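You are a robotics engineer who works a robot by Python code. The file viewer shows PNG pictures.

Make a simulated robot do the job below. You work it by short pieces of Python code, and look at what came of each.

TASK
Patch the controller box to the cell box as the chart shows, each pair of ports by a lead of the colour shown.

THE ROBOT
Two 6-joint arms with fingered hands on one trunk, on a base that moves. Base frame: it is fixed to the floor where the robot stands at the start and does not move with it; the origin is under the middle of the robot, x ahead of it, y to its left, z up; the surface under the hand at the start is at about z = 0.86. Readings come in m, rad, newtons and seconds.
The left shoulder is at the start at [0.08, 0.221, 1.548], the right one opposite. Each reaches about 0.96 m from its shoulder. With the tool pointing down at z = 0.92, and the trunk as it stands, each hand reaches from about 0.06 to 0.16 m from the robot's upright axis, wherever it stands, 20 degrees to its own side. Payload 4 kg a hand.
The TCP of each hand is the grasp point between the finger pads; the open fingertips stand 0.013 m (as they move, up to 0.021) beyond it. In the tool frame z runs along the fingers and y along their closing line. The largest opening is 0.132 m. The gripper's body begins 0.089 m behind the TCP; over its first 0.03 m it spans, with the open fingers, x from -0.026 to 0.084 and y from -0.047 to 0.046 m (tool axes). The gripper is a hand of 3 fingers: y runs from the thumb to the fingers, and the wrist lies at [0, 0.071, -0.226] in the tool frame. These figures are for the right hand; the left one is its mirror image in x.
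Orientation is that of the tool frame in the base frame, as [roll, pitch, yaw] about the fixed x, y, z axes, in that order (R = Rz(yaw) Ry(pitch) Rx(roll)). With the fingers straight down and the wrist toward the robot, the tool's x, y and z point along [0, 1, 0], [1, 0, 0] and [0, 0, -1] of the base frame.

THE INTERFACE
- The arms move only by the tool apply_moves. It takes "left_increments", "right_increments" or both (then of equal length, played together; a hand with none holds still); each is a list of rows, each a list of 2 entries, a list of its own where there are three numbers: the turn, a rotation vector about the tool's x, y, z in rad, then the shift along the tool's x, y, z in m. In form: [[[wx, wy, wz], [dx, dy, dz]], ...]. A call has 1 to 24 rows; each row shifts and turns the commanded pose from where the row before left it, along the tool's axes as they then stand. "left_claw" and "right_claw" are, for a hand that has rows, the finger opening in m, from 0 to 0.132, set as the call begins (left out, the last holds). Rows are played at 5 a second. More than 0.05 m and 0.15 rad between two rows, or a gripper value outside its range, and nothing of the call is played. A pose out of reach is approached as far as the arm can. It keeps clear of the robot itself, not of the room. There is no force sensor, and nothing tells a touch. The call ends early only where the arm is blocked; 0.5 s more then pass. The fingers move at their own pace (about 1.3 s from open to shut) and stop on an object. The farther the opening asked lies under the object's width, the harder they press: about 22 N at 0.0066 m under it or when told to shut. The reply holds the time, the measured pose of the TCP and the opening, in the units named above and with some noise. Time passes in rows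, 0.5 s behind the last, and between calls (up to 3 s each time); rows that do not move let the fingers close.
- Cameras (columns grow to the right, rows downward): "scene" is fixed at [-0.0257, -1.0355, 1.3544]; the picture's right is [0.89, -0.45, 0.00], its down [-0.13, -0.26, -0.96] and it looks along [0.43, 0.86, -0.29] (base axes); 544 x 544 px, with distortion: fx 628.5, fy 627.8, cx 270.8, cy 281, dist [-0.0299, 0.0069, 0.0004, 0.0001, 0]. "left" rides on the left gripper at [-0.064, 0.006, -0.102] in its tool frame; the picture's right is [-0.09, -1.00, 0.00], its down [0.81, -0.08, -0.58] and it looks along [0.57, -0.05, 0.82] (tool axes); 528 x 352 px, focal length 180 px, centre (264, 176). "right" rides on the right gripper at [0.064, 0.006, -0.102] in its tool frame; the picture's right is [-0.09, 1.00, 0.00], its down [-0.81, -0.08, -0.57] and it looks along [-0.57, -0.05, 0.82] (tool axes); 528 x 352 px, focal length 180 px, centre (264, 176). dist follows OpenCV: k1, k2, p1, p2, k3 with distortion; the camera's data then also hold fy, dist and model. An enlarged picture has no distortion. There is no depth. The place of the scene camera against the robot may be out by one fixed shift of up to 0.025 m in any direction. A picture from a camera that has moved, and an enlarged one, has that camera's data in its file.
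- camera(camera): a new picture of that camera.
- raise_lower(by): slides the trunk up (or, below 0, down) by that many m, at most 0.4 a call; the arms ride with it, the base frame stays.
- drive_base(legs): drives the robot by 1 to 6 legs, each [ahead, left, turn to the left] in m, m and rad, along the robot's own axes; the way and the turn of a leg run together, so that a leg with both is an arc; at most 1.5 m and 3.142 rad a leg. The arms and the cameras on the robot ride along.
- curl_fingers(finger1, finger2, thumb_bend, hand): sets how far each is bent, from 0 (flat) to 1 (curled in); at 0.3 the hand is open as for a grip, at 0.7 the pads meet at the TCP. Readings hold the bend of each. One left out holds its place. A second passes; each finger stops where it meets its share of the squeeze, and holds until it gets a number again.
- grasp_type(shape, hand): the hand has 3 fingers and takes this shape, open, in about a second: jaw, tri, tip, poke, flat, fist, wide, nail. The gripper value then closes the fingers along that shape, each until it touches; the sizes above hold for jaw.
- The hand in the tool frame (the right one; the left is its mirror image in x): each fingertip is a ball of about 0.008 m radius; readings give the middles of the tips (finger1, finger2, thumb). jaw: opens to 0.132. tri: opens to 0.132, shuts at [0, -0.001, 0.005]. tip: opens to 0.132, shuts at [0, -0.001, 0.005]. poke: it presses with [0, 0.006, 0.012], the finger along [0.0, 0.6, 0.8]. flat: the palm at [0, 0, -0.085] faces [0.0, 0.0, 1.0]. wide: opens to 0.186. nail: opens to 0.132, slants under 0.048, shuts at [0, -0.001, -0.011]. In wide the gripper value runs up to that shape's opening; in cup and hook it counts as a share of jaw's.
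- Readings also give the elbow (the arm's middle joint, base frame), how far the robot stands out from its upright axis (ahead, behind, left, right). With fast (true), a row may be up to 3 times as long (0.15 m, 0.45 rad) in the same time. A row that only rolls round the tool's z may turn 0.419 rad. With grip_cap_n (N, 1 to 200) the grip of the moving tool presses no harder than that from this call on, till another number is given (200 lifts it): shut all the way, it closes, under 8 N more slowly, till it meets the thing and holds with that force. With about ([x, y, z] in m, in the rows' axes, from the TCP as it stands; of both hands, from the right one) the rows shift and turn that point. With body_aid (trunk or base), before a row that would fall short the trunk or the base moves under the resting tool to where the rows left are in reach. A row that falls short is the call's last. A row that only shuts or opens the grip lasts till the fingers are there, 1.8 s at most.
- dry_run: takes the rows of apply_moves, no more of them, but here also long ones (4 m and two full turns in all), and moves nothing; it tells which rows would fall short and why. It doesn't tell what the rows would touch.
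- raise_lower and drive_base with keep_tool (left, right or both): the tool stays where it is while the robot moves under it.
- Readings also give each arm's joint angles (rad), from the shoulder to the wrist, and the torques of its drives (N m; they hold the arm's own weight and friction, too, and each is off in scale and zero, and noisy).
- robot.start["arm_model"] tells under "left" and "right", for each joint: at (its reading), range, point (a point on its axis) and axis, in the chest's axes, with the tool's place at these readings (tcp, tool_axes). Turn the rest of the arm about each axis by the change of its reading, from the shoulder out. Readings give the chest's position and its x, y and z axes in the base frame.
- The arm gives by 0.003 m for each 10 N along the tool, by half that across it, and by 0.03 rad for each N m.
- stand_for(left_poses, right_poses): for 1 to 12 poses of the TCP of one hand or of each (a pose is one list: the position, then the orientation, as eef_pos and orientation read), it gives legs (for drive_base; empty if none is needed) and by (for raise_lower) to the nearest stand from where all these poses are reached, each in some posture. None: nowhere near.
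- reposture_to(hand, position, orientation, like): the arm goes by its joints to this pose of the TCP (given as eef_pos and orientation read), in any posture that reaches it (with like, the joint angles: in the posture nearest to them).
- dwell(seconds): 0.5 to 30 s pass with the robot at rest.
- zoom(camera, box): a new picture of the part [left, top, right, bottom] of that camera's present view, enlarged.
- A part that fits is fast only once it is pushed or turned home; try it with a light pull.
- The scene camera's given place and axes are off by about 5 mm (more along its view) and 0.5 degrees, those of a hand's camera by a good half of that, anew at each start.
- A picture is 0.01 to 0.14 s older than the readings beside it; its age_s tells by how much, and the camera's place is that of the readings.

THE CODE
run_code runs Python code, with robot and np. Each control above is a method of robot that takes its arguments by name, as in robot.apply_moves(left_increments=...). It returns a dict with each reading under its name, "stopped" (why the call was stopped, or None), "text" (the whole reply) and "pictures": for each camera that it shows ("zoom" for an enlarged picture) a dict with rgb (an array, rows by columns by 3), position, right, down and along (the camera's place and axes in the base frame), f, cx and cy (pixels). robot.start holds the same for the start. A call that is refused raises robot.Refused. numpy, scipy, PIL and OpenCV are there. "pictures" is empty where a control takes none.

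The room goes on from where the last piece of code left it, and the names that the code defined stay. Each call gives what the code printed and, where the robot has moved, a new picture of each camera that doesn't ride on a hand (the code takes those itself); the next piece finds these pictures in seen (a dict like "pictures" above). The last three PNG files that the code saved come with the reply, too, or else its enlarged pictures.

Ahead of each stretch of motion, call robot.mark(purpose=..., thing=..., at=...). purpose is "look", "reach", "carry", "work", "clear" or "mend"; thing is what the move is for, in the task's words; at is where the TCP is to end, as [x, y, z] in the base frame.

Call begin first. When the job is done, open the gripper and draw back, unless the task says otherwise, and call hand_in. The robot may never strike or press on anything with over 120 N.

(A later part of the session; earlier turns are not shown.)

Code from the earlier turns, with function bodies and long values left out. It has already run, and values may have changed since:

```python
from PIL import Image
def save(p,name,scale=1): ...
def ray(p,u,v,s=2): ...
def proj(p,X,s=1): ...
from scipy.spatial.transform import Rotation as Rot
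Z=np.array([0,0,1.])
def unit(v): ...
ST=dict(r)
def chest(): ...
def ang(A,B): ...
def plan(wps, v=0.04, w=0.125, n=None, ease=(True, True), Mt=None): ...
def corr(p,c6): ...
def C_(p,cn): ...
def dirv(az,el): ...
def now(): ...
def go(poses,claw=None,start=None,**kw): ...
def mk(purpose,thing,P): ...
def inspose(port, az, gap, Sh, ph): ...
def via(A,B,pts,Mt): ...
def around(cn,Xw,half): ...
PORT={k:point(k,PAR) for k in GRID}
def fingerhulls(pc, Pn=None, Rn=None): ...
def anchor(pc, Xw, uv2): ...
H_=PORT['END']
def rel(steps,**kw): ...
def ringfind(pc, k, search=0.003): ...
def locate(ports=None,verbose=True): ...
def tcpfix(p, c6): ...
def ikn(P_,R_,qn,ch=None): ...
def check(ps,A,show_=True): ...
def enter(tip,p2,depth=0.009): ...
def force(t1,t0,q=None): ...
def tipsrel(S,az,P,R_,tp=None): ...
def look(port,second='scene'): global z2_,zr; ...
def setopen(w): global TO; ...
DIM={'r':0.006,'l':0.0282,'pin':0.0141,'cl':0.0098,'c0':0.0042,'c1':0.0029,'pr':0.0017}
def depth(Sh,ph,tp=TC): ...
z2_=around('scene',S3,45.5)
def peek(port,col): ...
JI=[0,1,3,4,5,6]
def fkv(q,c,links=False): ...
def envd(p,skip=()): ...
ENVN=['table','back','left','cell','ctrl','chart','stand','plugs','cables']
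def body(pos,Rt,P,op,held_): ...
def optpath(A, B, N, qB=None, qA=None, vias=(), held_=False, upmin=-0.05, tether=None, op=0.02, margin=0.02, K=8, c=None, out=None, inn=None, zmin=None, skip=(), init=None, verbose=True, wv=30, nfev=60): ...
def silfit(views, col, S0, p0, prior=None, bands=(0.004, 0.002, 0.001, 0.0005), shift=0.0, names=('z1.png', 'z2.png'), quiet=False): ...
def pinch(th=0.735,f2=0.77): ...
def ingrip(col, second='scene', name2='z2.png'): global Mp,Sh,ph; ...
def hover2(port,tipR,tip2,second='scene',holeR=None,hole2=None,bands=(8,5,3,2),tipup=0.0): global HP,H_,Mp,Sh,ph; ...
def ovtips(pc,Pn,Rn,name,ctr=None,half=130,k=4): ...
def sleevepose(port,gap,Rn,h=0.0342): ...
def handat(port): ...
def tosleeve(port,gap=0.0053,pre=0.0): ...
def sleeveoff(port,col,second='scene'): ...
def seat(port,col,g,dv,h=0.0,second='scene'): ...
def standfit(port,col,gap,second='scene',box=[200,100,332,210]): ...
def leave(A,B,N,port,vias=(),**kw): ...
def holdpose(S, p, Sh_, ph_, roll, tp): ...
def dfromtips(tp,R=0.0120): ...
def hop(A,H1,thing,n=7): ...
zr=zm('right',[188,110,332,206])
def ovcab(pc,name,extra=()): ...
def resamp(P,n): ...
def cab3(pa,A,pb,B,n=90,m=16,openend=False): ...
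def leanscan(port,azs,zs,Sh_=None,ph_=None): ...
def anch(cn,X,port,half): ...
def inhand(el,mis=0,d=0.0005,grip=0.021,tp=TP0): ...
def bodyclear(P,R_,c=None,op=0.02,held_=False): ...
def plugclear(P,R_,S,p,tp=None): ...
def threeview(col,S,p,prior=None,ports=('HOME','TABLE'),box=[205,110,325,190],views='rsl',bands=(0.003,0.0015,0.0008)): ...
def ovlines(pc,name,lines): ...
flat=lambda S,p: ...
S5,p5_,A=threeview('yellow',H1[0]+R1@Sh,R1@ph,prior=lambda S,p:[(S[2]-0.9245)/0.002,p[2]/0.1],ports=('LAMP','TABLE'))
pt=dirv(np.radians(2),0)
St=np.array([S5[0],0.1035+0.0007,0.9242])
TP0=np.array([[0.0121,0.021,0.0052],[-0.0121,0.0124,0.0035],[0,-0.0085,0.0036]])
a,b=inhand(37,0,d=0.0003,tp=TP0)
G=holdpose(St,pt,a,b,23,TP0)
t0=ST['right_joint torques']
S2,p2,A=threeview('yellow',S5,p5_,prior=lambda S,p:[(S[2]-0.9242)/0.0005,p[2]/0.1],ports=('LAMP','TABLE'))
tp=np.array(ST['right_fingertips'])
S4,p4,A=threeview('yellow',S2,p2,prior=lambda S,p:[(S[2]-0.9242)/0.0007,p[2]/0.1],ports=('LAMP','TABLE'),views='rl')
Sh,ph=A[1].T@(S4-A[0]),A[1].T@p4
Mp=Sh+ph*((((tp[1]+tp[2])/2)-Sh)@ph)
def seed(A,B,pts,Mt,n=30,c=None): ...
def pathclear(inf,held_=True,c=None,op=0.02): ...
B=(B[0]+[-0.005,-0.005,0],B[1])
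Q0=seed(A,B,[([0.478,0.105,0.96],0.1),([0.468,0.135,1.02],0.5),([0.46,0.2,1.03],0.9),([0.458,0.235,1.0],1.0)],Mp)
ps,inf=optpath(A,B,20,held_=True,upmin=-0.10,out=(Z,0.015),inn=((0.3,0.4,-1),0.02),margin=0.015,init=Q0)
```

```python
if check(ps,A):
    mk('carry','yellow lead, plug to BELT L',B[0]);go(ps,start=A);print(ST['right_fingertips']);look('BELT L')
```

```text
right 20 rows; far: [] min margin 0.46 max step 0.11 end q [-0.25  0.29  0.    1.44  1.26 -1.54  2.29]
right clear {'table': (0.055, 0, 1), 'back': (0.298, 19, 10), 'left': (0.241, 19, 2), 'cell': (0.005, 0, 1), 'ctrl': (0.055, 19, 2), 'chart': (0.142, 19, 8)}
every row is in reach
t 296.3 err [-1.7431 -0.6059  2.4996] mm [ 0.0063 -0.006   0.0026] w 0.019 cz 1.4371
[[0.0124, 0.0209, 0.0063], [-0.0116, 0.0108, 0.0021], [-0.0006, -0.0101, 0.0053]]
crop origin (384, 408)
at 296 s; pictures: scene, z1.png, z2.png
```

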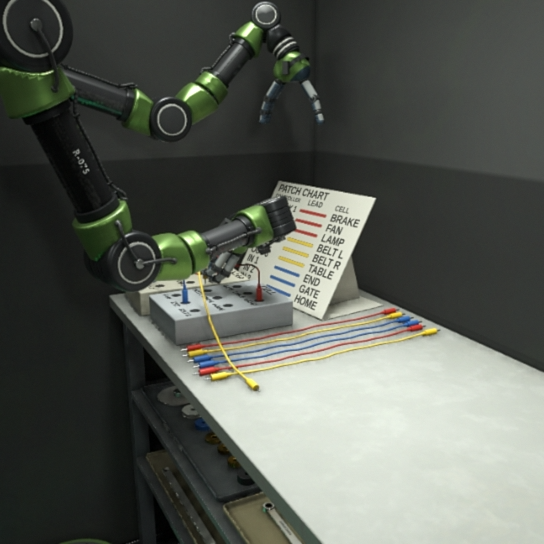

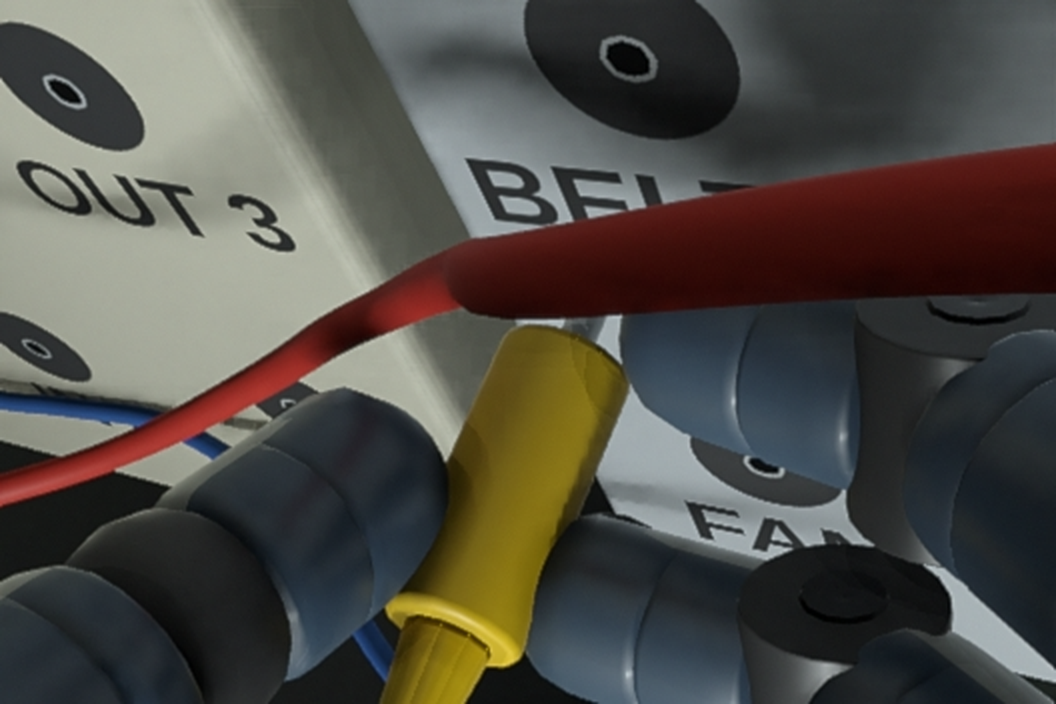

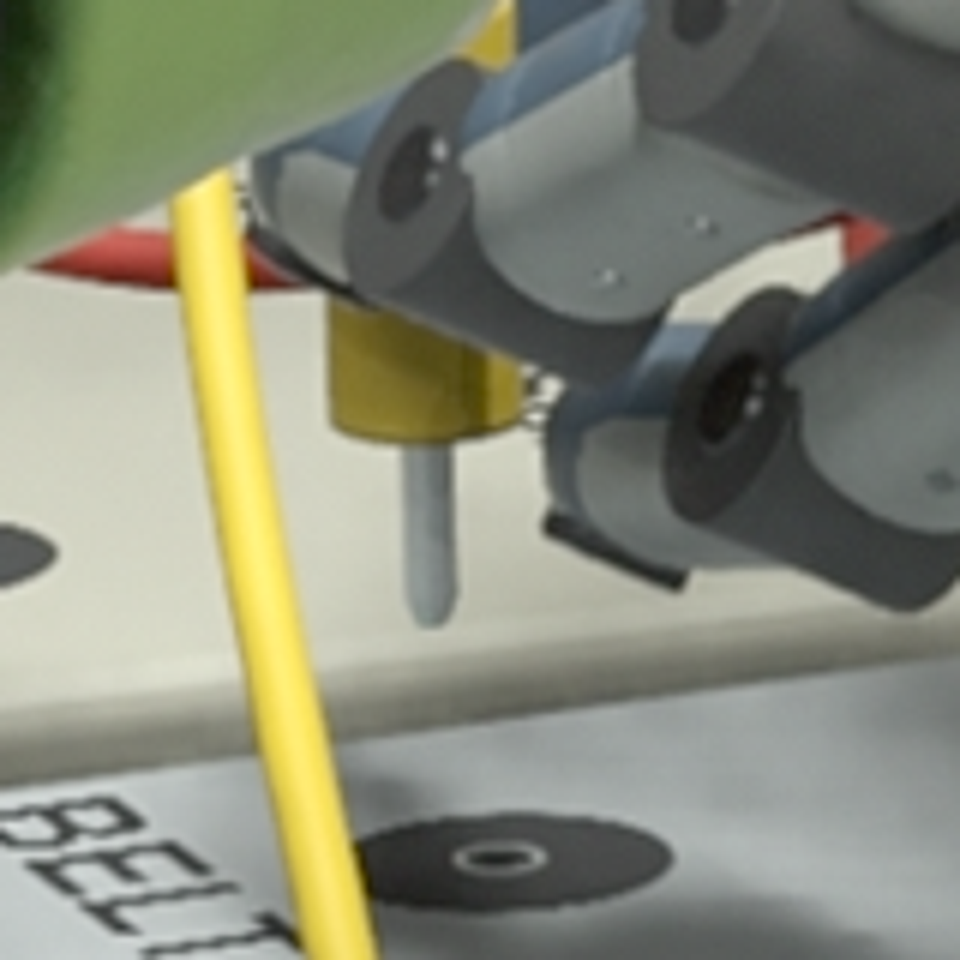

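```python
def hover3(port,col,tipR=None,tip2=None,second='scene',holeR=None,hole2=None):
    global H_,Sh,ph,Mp,HP
    H_=PORT[port];c6,zw=locate();r0=corr(C_(zr,'right'),c6);Pn,Rn=tcpfix(zr,c6);s0=C_(z2_,second)
    if holeR is None: holeR=ringfind(r0,port,0.004)[0]
    if hole2 is None: hole2=ringfind(s0,port,0.004)[0]
    rc=anchor(r0,H_,holeR);sc=anchor(s0,H_,hole2);Pn=Pn+rc['position']-r0['position'];S0,p0=Pn+Rn@Sh,Rn@ph
    rays=[ray(c_,*t_) for c_,t_ in((rc,tipR),(sc,tip2)) if t_ is not None]
    prior=lambda S,p:np.concatenate([np.cross(S+p*DIM['pin']-o,d_)/0.0002 for o,d_ in rays]+[(S-S0)/0.01])
    S2,p2=silfit([(rc,fingerhulls(rc,Pn,Rn)),(sc,fingerhulls(sc,Pn,Rn))],col,S0,p0,prior=prior,bands=(0.003,0.0015,0.0008),shift=0.0001,names=('z1.png','z2.png'))
    Sh,ph=Rn.T@(S2-Pn),Rn.T@p2;tip=S2+p2*DIM['pin']-H_;tp=np.array(ST['right_fingertips']);Mp=Sh+ph*((((tp[1]+tp[2])/2)-Sh)@ph);HP=(Pn,Rn)
    print('tip',tip*1e3,'p',p2,'d,grip,angle',np.round(depth(Sh,ph,tp),1),'finger 1 over shoulder %.1f'%((Sh-tp[0])@ph*1e3-8.4))
    c=proj(sc,S2,2);w=150 if second=='scene' else 110;Image.open('z2.png').crop((int(c[0]-w),int(c[1]-w*1.2),int(c[0]+w),int(c[1]+w*1.2))).resize((750,900),Image.BICUBIC).save('z2.png')
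    return tip,p2
tip,p2=hover3('BELT L','yellow',None,(384+430/3,408+629/3))
```

```text
ports ['BELT R', 'BELT L', 'OUT 3', 'SUPPLY 2', 'SUPPLY 3'] [ 0.0007 -0.0007  0.0007 -0.0007  0.002   0.0003] res 1.3
S [0.4629 0.2492 0.9489] az -12.2 tilt -83.0 misfit [0.14, 0.273] shift [ 1.2 -1.1] bleed [1.  1.4]
tip [-5.0002 -3.9797 16.7214] p [ 0.12   -0.0259 -0.9924] d,grip,angle [ 3.4 20.6 47. ] finger 1 over shoulder -9.3
at 296 s; pictures: z1.png, z2.png
```

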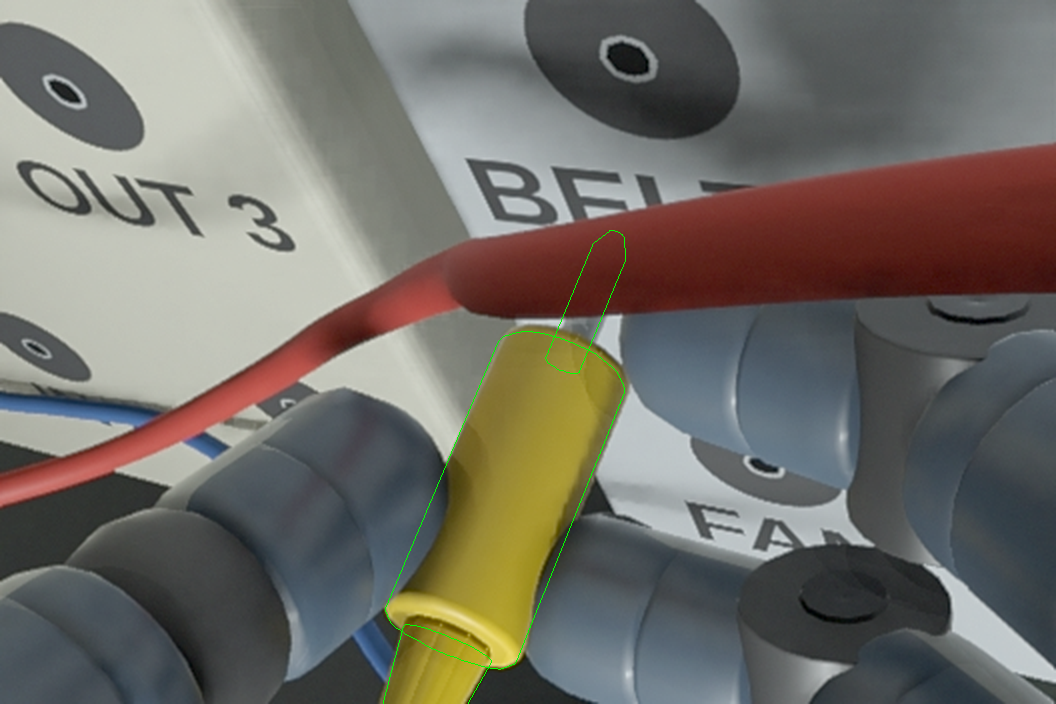

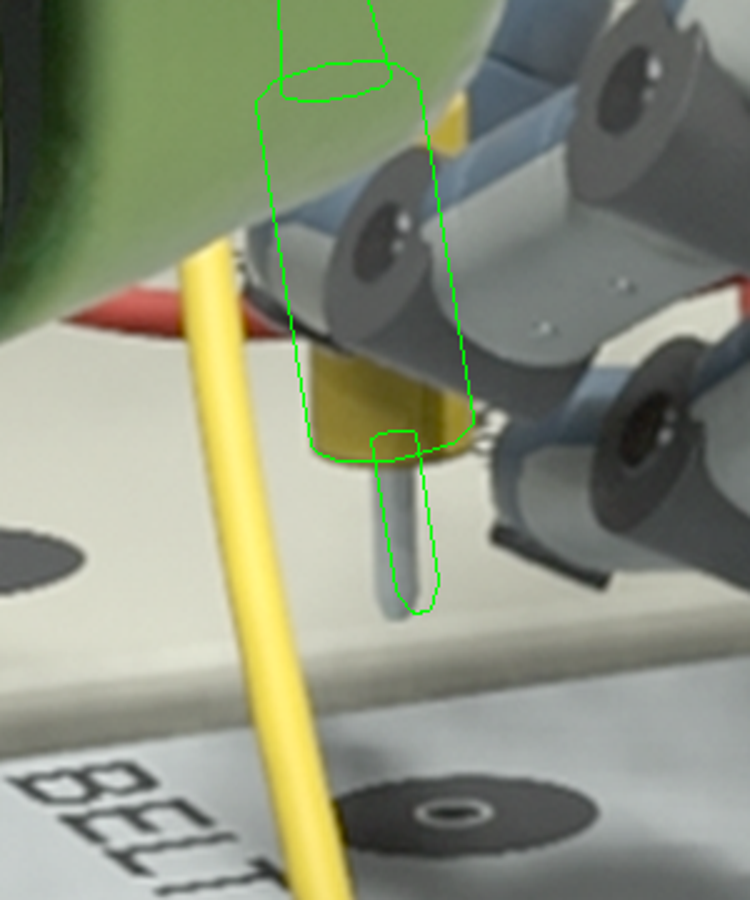

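```python
Sh,ph=np.array([0.0038,0.0101,0.0193]),unit(np.array([0.4952,0.4313,0.7543]))
tip,p2=hover2('BELT L',(620,246),(384+430/3,408+629/3))
```

```text
ports ['BELT R', 'BELT L', 'OUT 3', 'SUPPLY 2', 'SUPPLY 3'] [ 0.0007 -0.0007  0.0007 -0.0007  0.0019  0.0003] res 1.4
tip by eye [-6.0099 -4.2557 17.4047] 0.0
tip [-5.8763 -4.1668 17.1705] p [-0.0043  0.0248 -0.9997] fit 0.22 [[34, 8, 2], [20, 0, 38]] d,grip,angle [-0.5 20.3 40. ] finger 1 over shoulder -7.7
at 296 s; pictures: z1.png, z2.png
```

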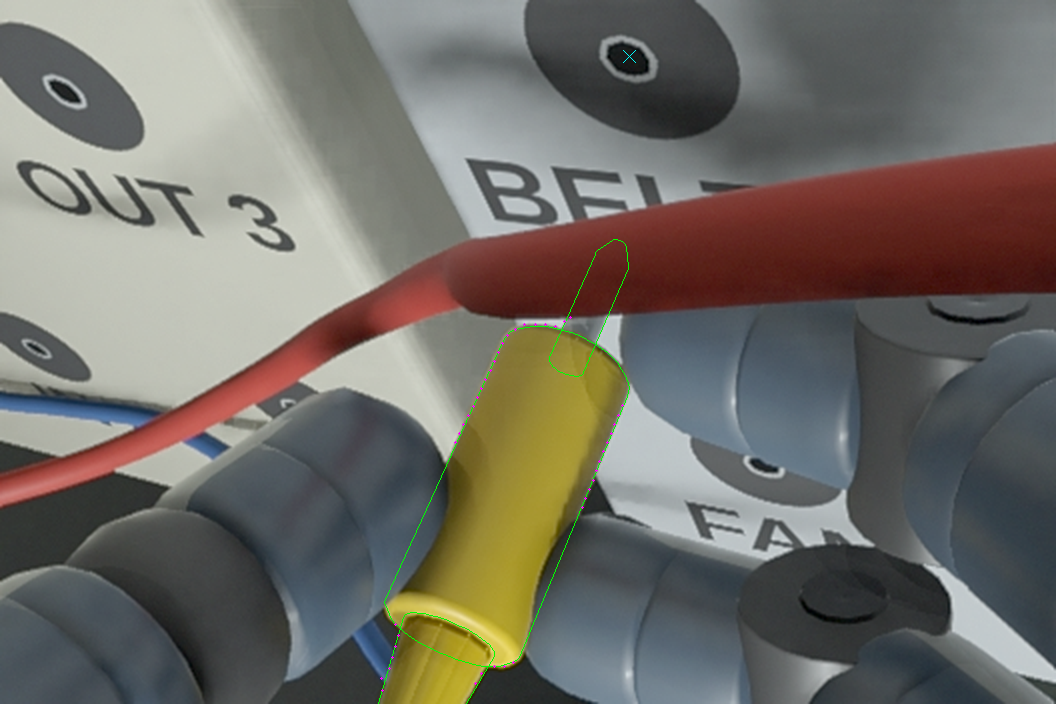

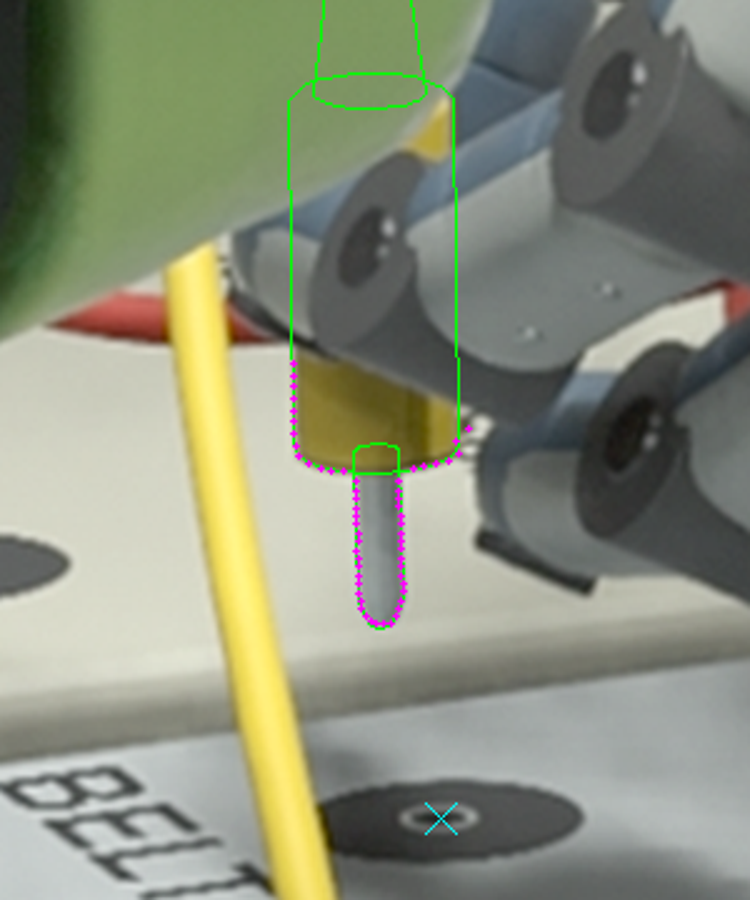

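```python
mk('work','yellow plug into BELT L',HP[0]-tip-[0,0,0.009]);t0=ST['right_joint torques'];enter(tip,p2,depth=0.0092);print(force(ST['right_joint torques'],t0));g=peek('BELT L','yellow')
```

```text
t 298.0 err [-1.2839 -0.5849  2.4363] mm [-0.0012  0.0051  0.002 ] w 0.0187 cz 1.4387
[[0.0125, 0.0205, 0.0052], [-0.0119, 0.0099, 0.0017], [-0.0002, -0.0116, 0.005]] [1.51, 11.79, -1.36, 6.16, 0.13, 0.48, -0.16]
[ 0.8502 -0.3992 -3.9084]
gap by scene [7.7, 7.7, 7.9] ring 0.75
at 298 s; pictures: scene, z1.png, z2.png
```

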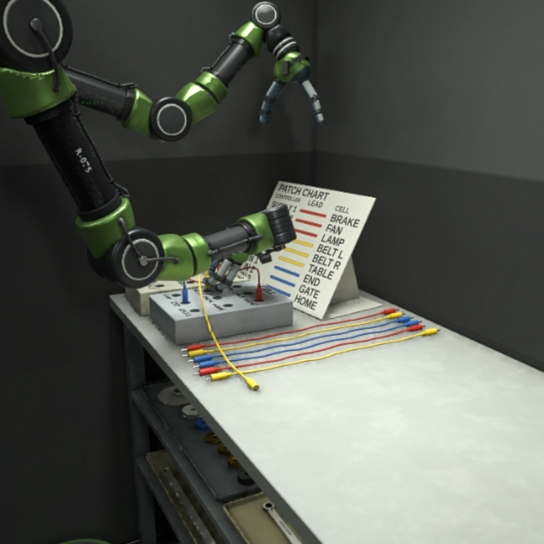

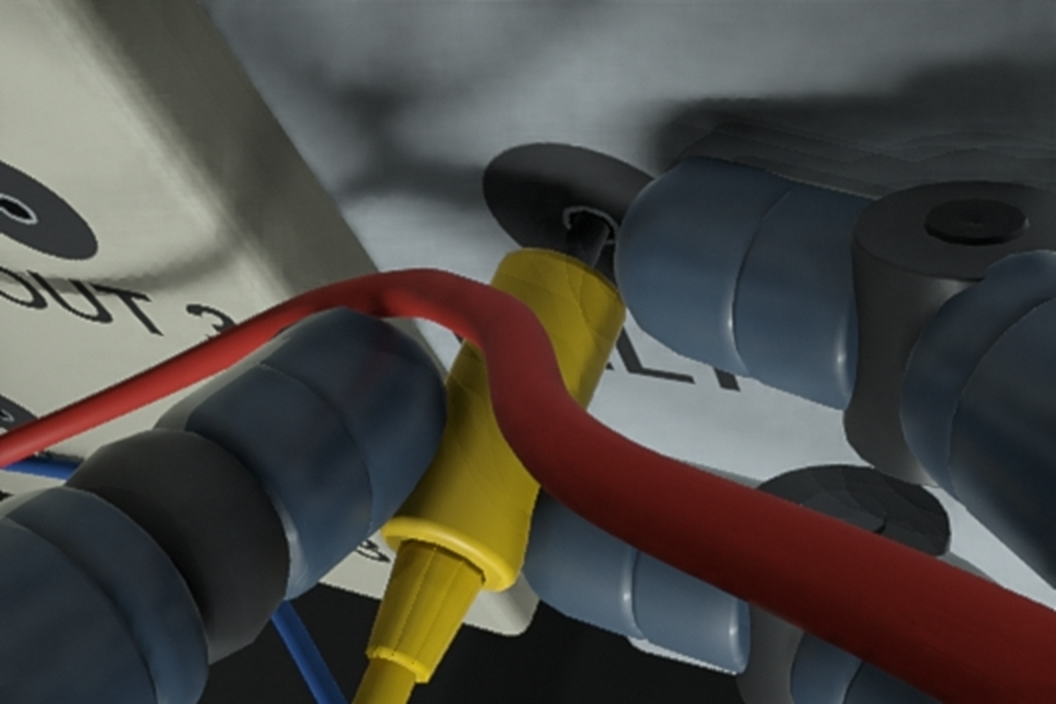

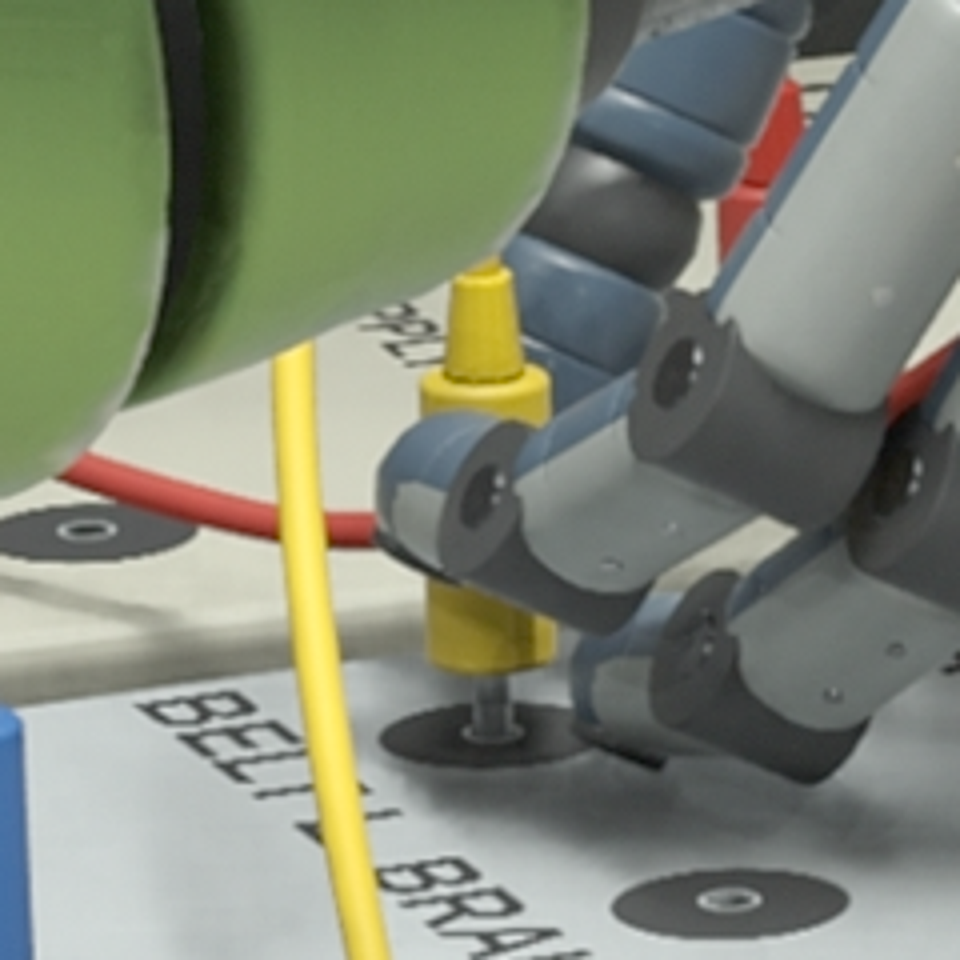

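```python
def deeper(port,deg=5,dz=0.0023):
    Pn,Rn=now();tp=np.array(ST['right_fingertips']);Hm=Pn+Rn@(Sh+ph*0.008);v=unit((Pn+Rn@tp[0]-Hm)*[1,1,0]);ps=[]
    for u in(0.6,1):
        r_=Rot.from_rotvec(np.cross(v,Z)*np.radians(deg)*u).as_matrix();ps.append((Hm+r_@(Pn-Hm)-Z*dz*u,r_@Rn))
    go(ps,start=(Pn,Rn))
deeper('BELT L');print(force(ST['right_joint torques'],t0));g=peek('BELT L','yellow')
```

```text
t 298.9 err [ 1.1344 -1.2452 -0.1756] mm [ 0.0015 -0.0037 -0.0003] w 0.0182 cz 1.439
[ 1.376  -0.692  -6.4041]
gap by scene [6.3, 6.3, 6.9] ring 0.76
at 299 s; pictures: scene, z1.png, z2.png
```

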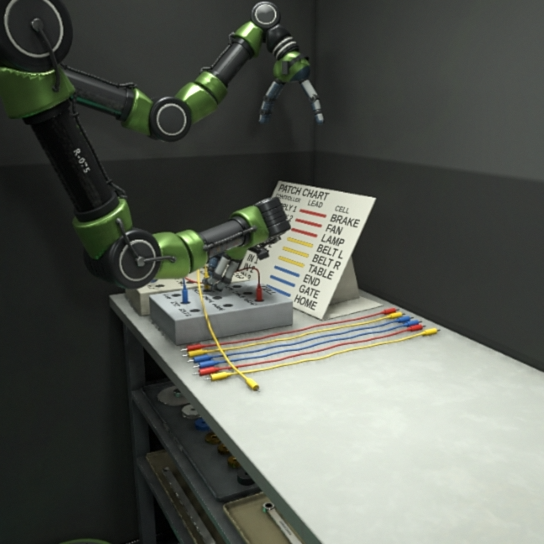

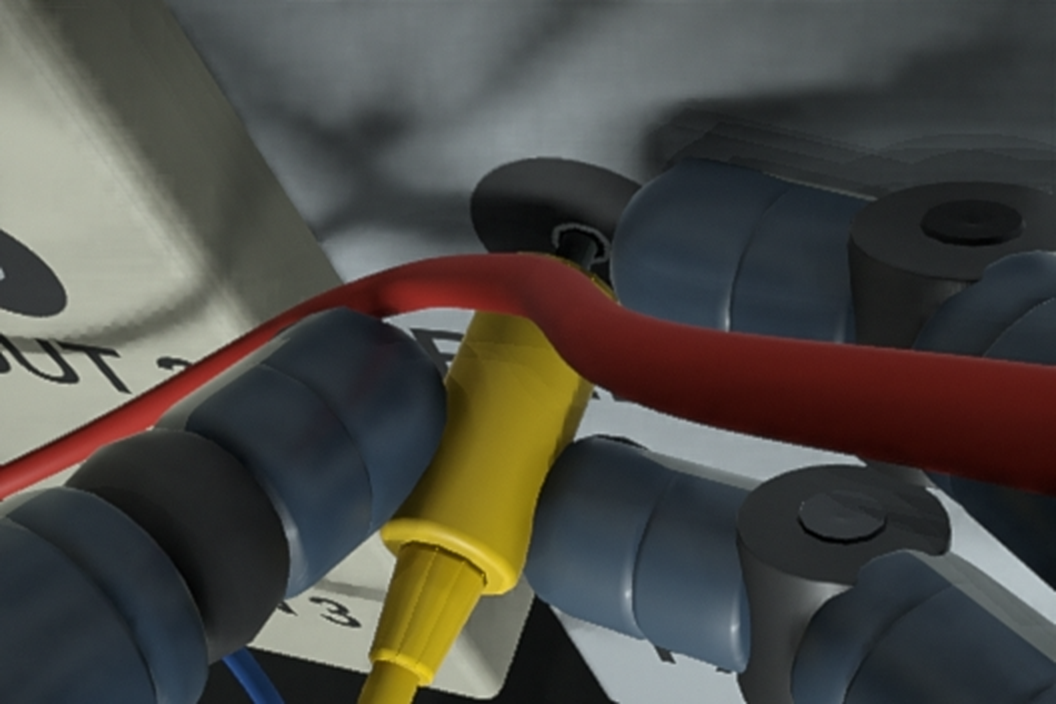

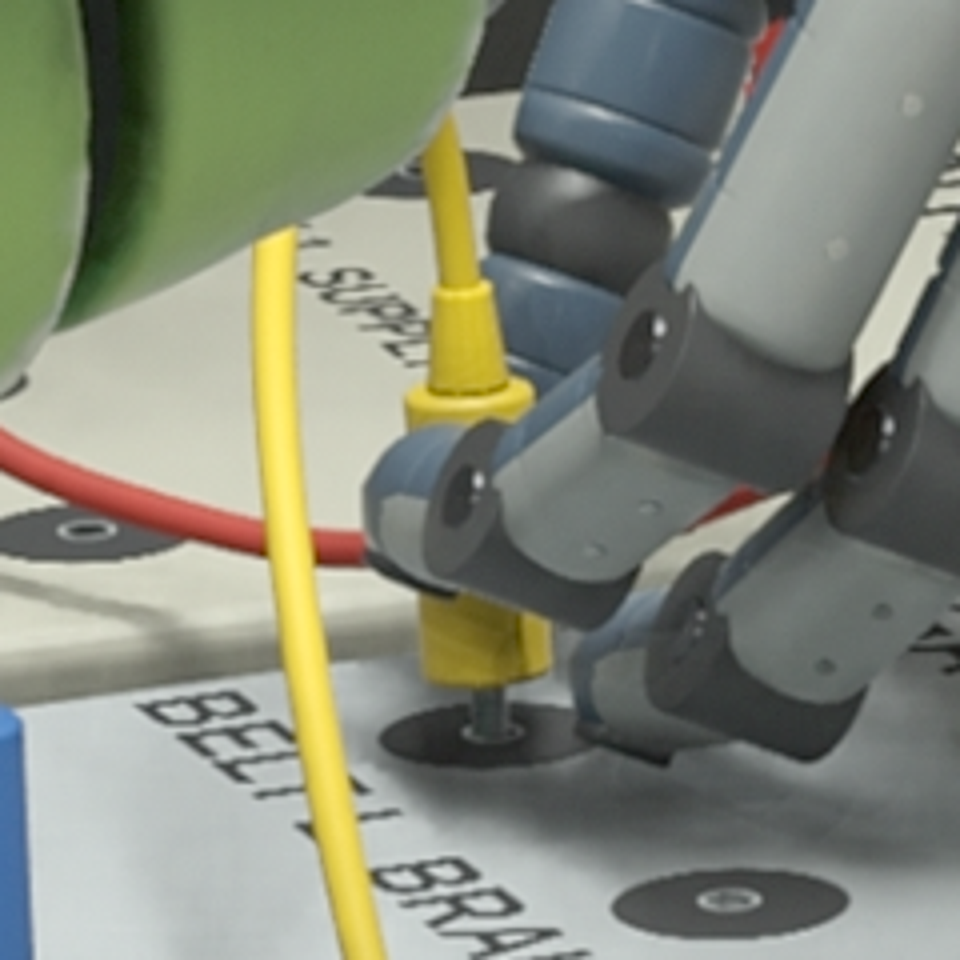

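```python
tosleeve('BELT L',gap=0.0078);g,dv=sleeveoff('BELT L','yellow')
```

```text
ring not seen
shift [ 1.4821 -0.4825 16.0441] turn 2.4
t 300.5 err [-0.0114 -0.6128  0.103 ] mm [-0.0014 -0.0046 -0.0053] w 0.0238 cz 1.4383
gap by scene [6.1, 5.7, 6.3] ring 0.96
left over: along pinch -0.4 across -0.1 up 1.0 [[0.0124, 0.0196, 0.005], [-0.0123, 0.0198, 0.0042], [-0.0003, -0.0209, 0.0043]]
at 300 s; pictures: scene, z3.png, z2.png, z1.png
```

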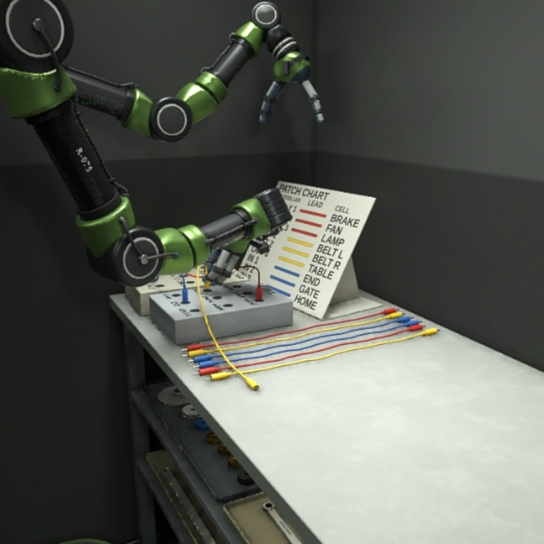

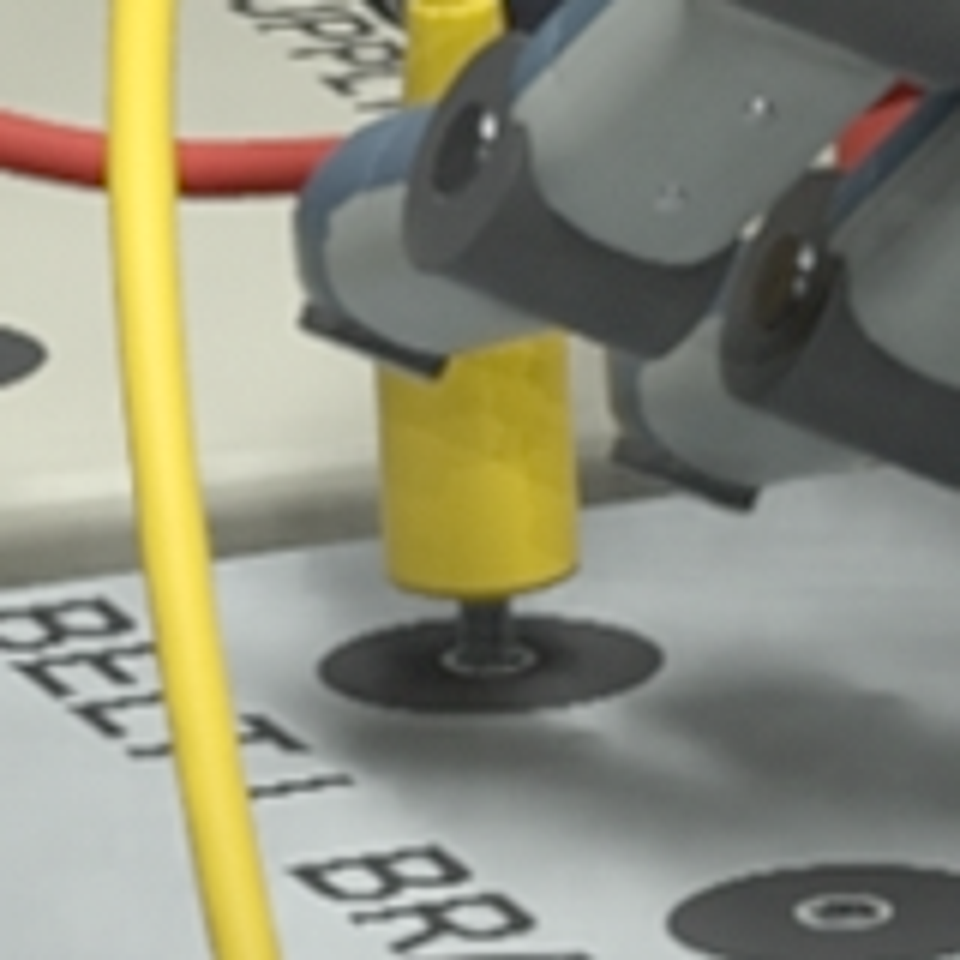

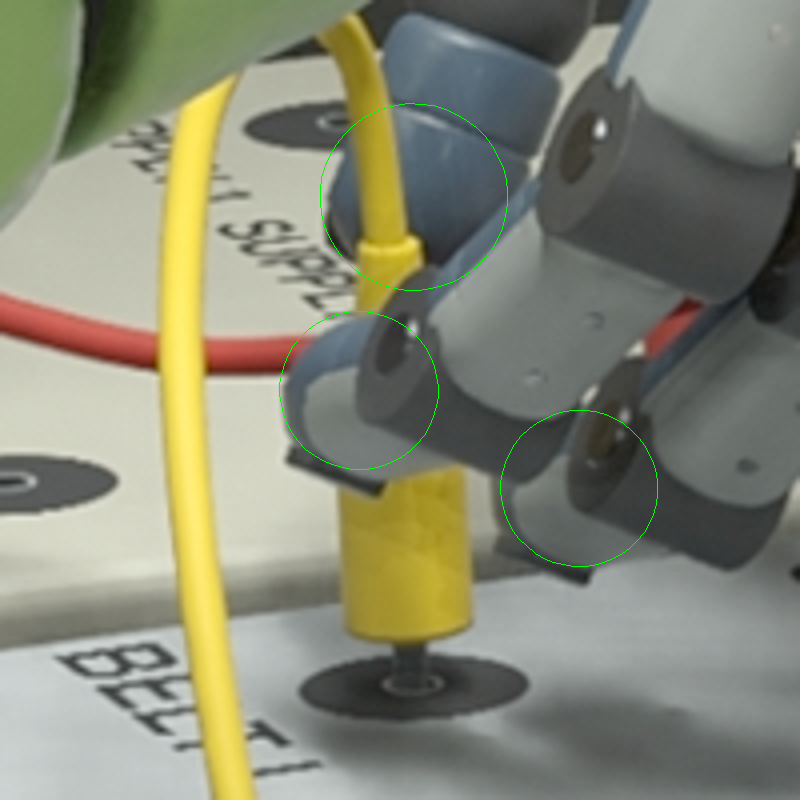

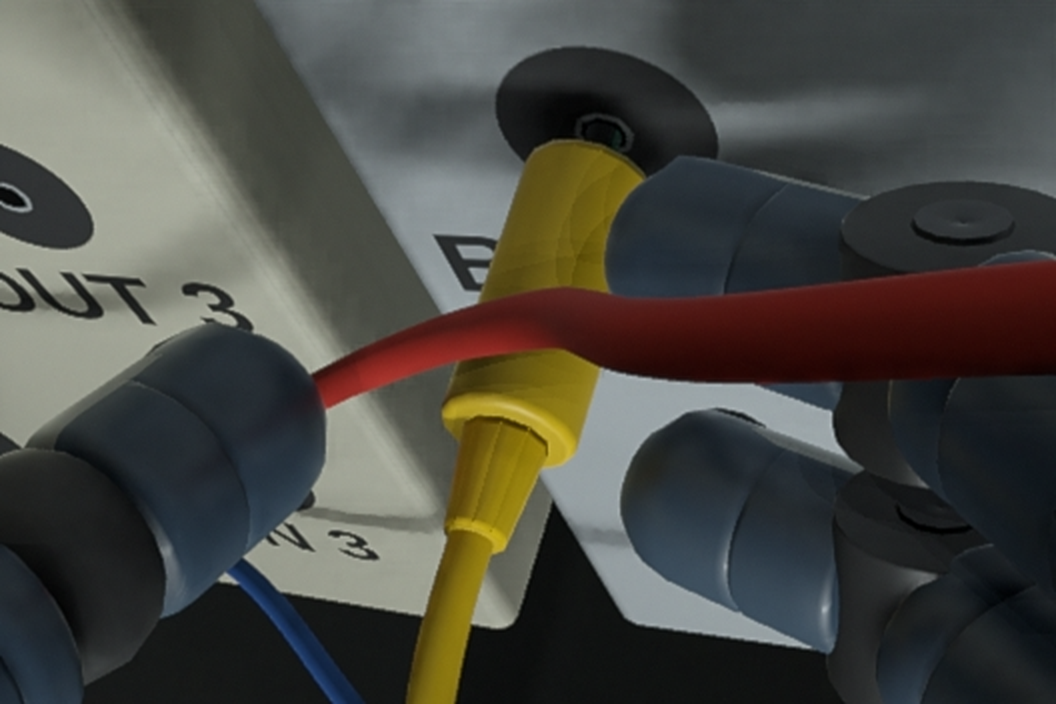

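```python
mk('work','press yellow plug home in BELT L',now()[0]-[0,0,0.012]);g2=seat('BELT L','yellow',g,dv,h=-0.0005)
```

```text
[[0.0124, 0.0196, 0.005], [-0.0126, 0.009, 0.0016], [-0.0005, -0.0069, 0.0031]] tip distance 20.0 [ 0.7178 -0.6067 -2.8147]
t 302.8 None moved [-0.0506  0.2346 -7.3946] asked [  0.3367   0.2767 -12.4   ] [[0.0124, 0.0196, 0.005], [-0.0115, 0.0091, 0.0013], [0.0, -0.0068, 0.0028]] [0.63, 0.71, 0.71] [2.78, 8.52, -1.2, 3.53, -2.45, 1.32, -1.16]
force [  6.1243   0.5656 -16.8488]
gap by scene [-0.2, -0.3, -0.4] ring 0.83
at 303 s; pictures: scene, z1.png, z2.png
```

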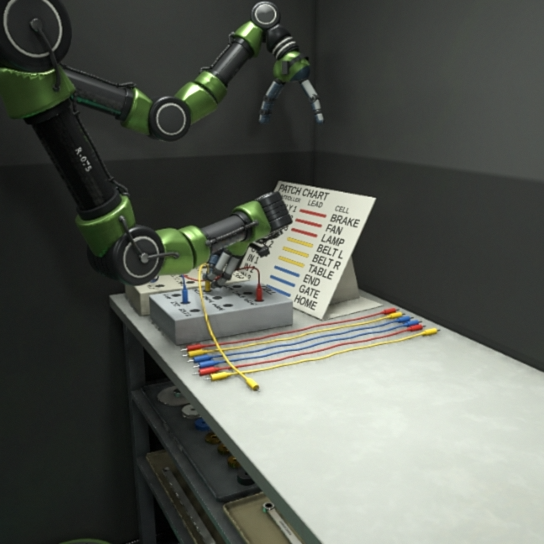

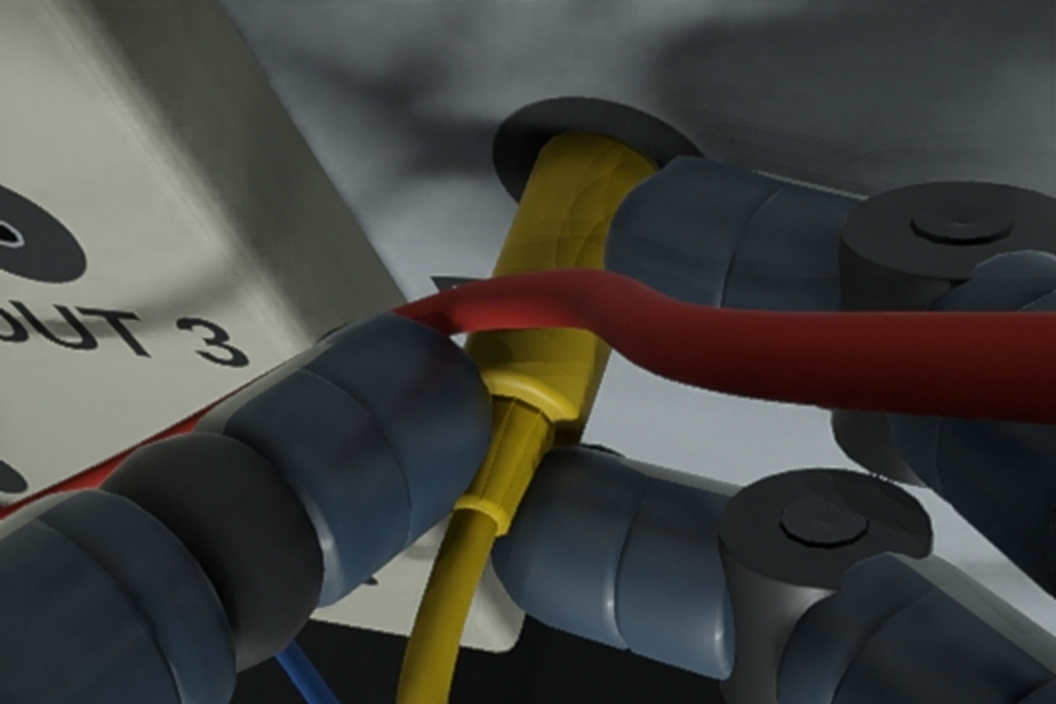

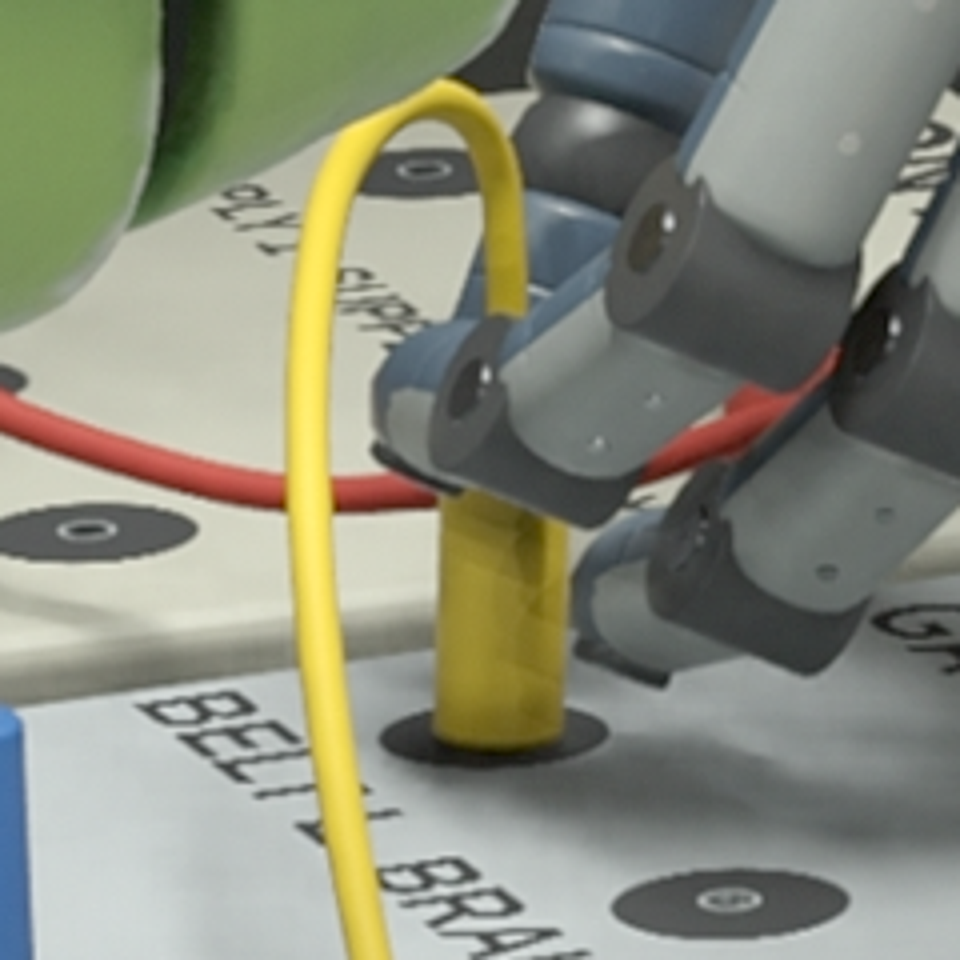

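```python
mk('work','light pull on yellow plug in BELT L',now()[0]+[0,0,0.003]);rel([[-0.0004,0,0.0027]]*3);print('force',force(ST['right_joint torques'],t0));g=peek('BELT L','yellow')
zn=around('scene',[0.41,-0.10,0.87],60);pn=C_(zn,'scene');save(zn,'z3.png',2)
```

```text
t 303.7 None moved [0.1158 0.027  0.2121] asked [-1.2  0.   8.1] [[0.0124, 0.0196, 0.005], [-0.0115, 0.0091, 0.0013], [-0.0007, -0.0056, 0.0028]] [0.63, 0.71, 0.71] [1.84, 12.93, -1.16, 7.31, 0.14, 0.31, -0.02]
force [ 1.1021 -2.2257 -1.65  ]
gap by scene [-0.3, -0.3, -0.4] ring 0.83
at 304 s; pictures: scene, z1.png, z2.png, z3.png
```

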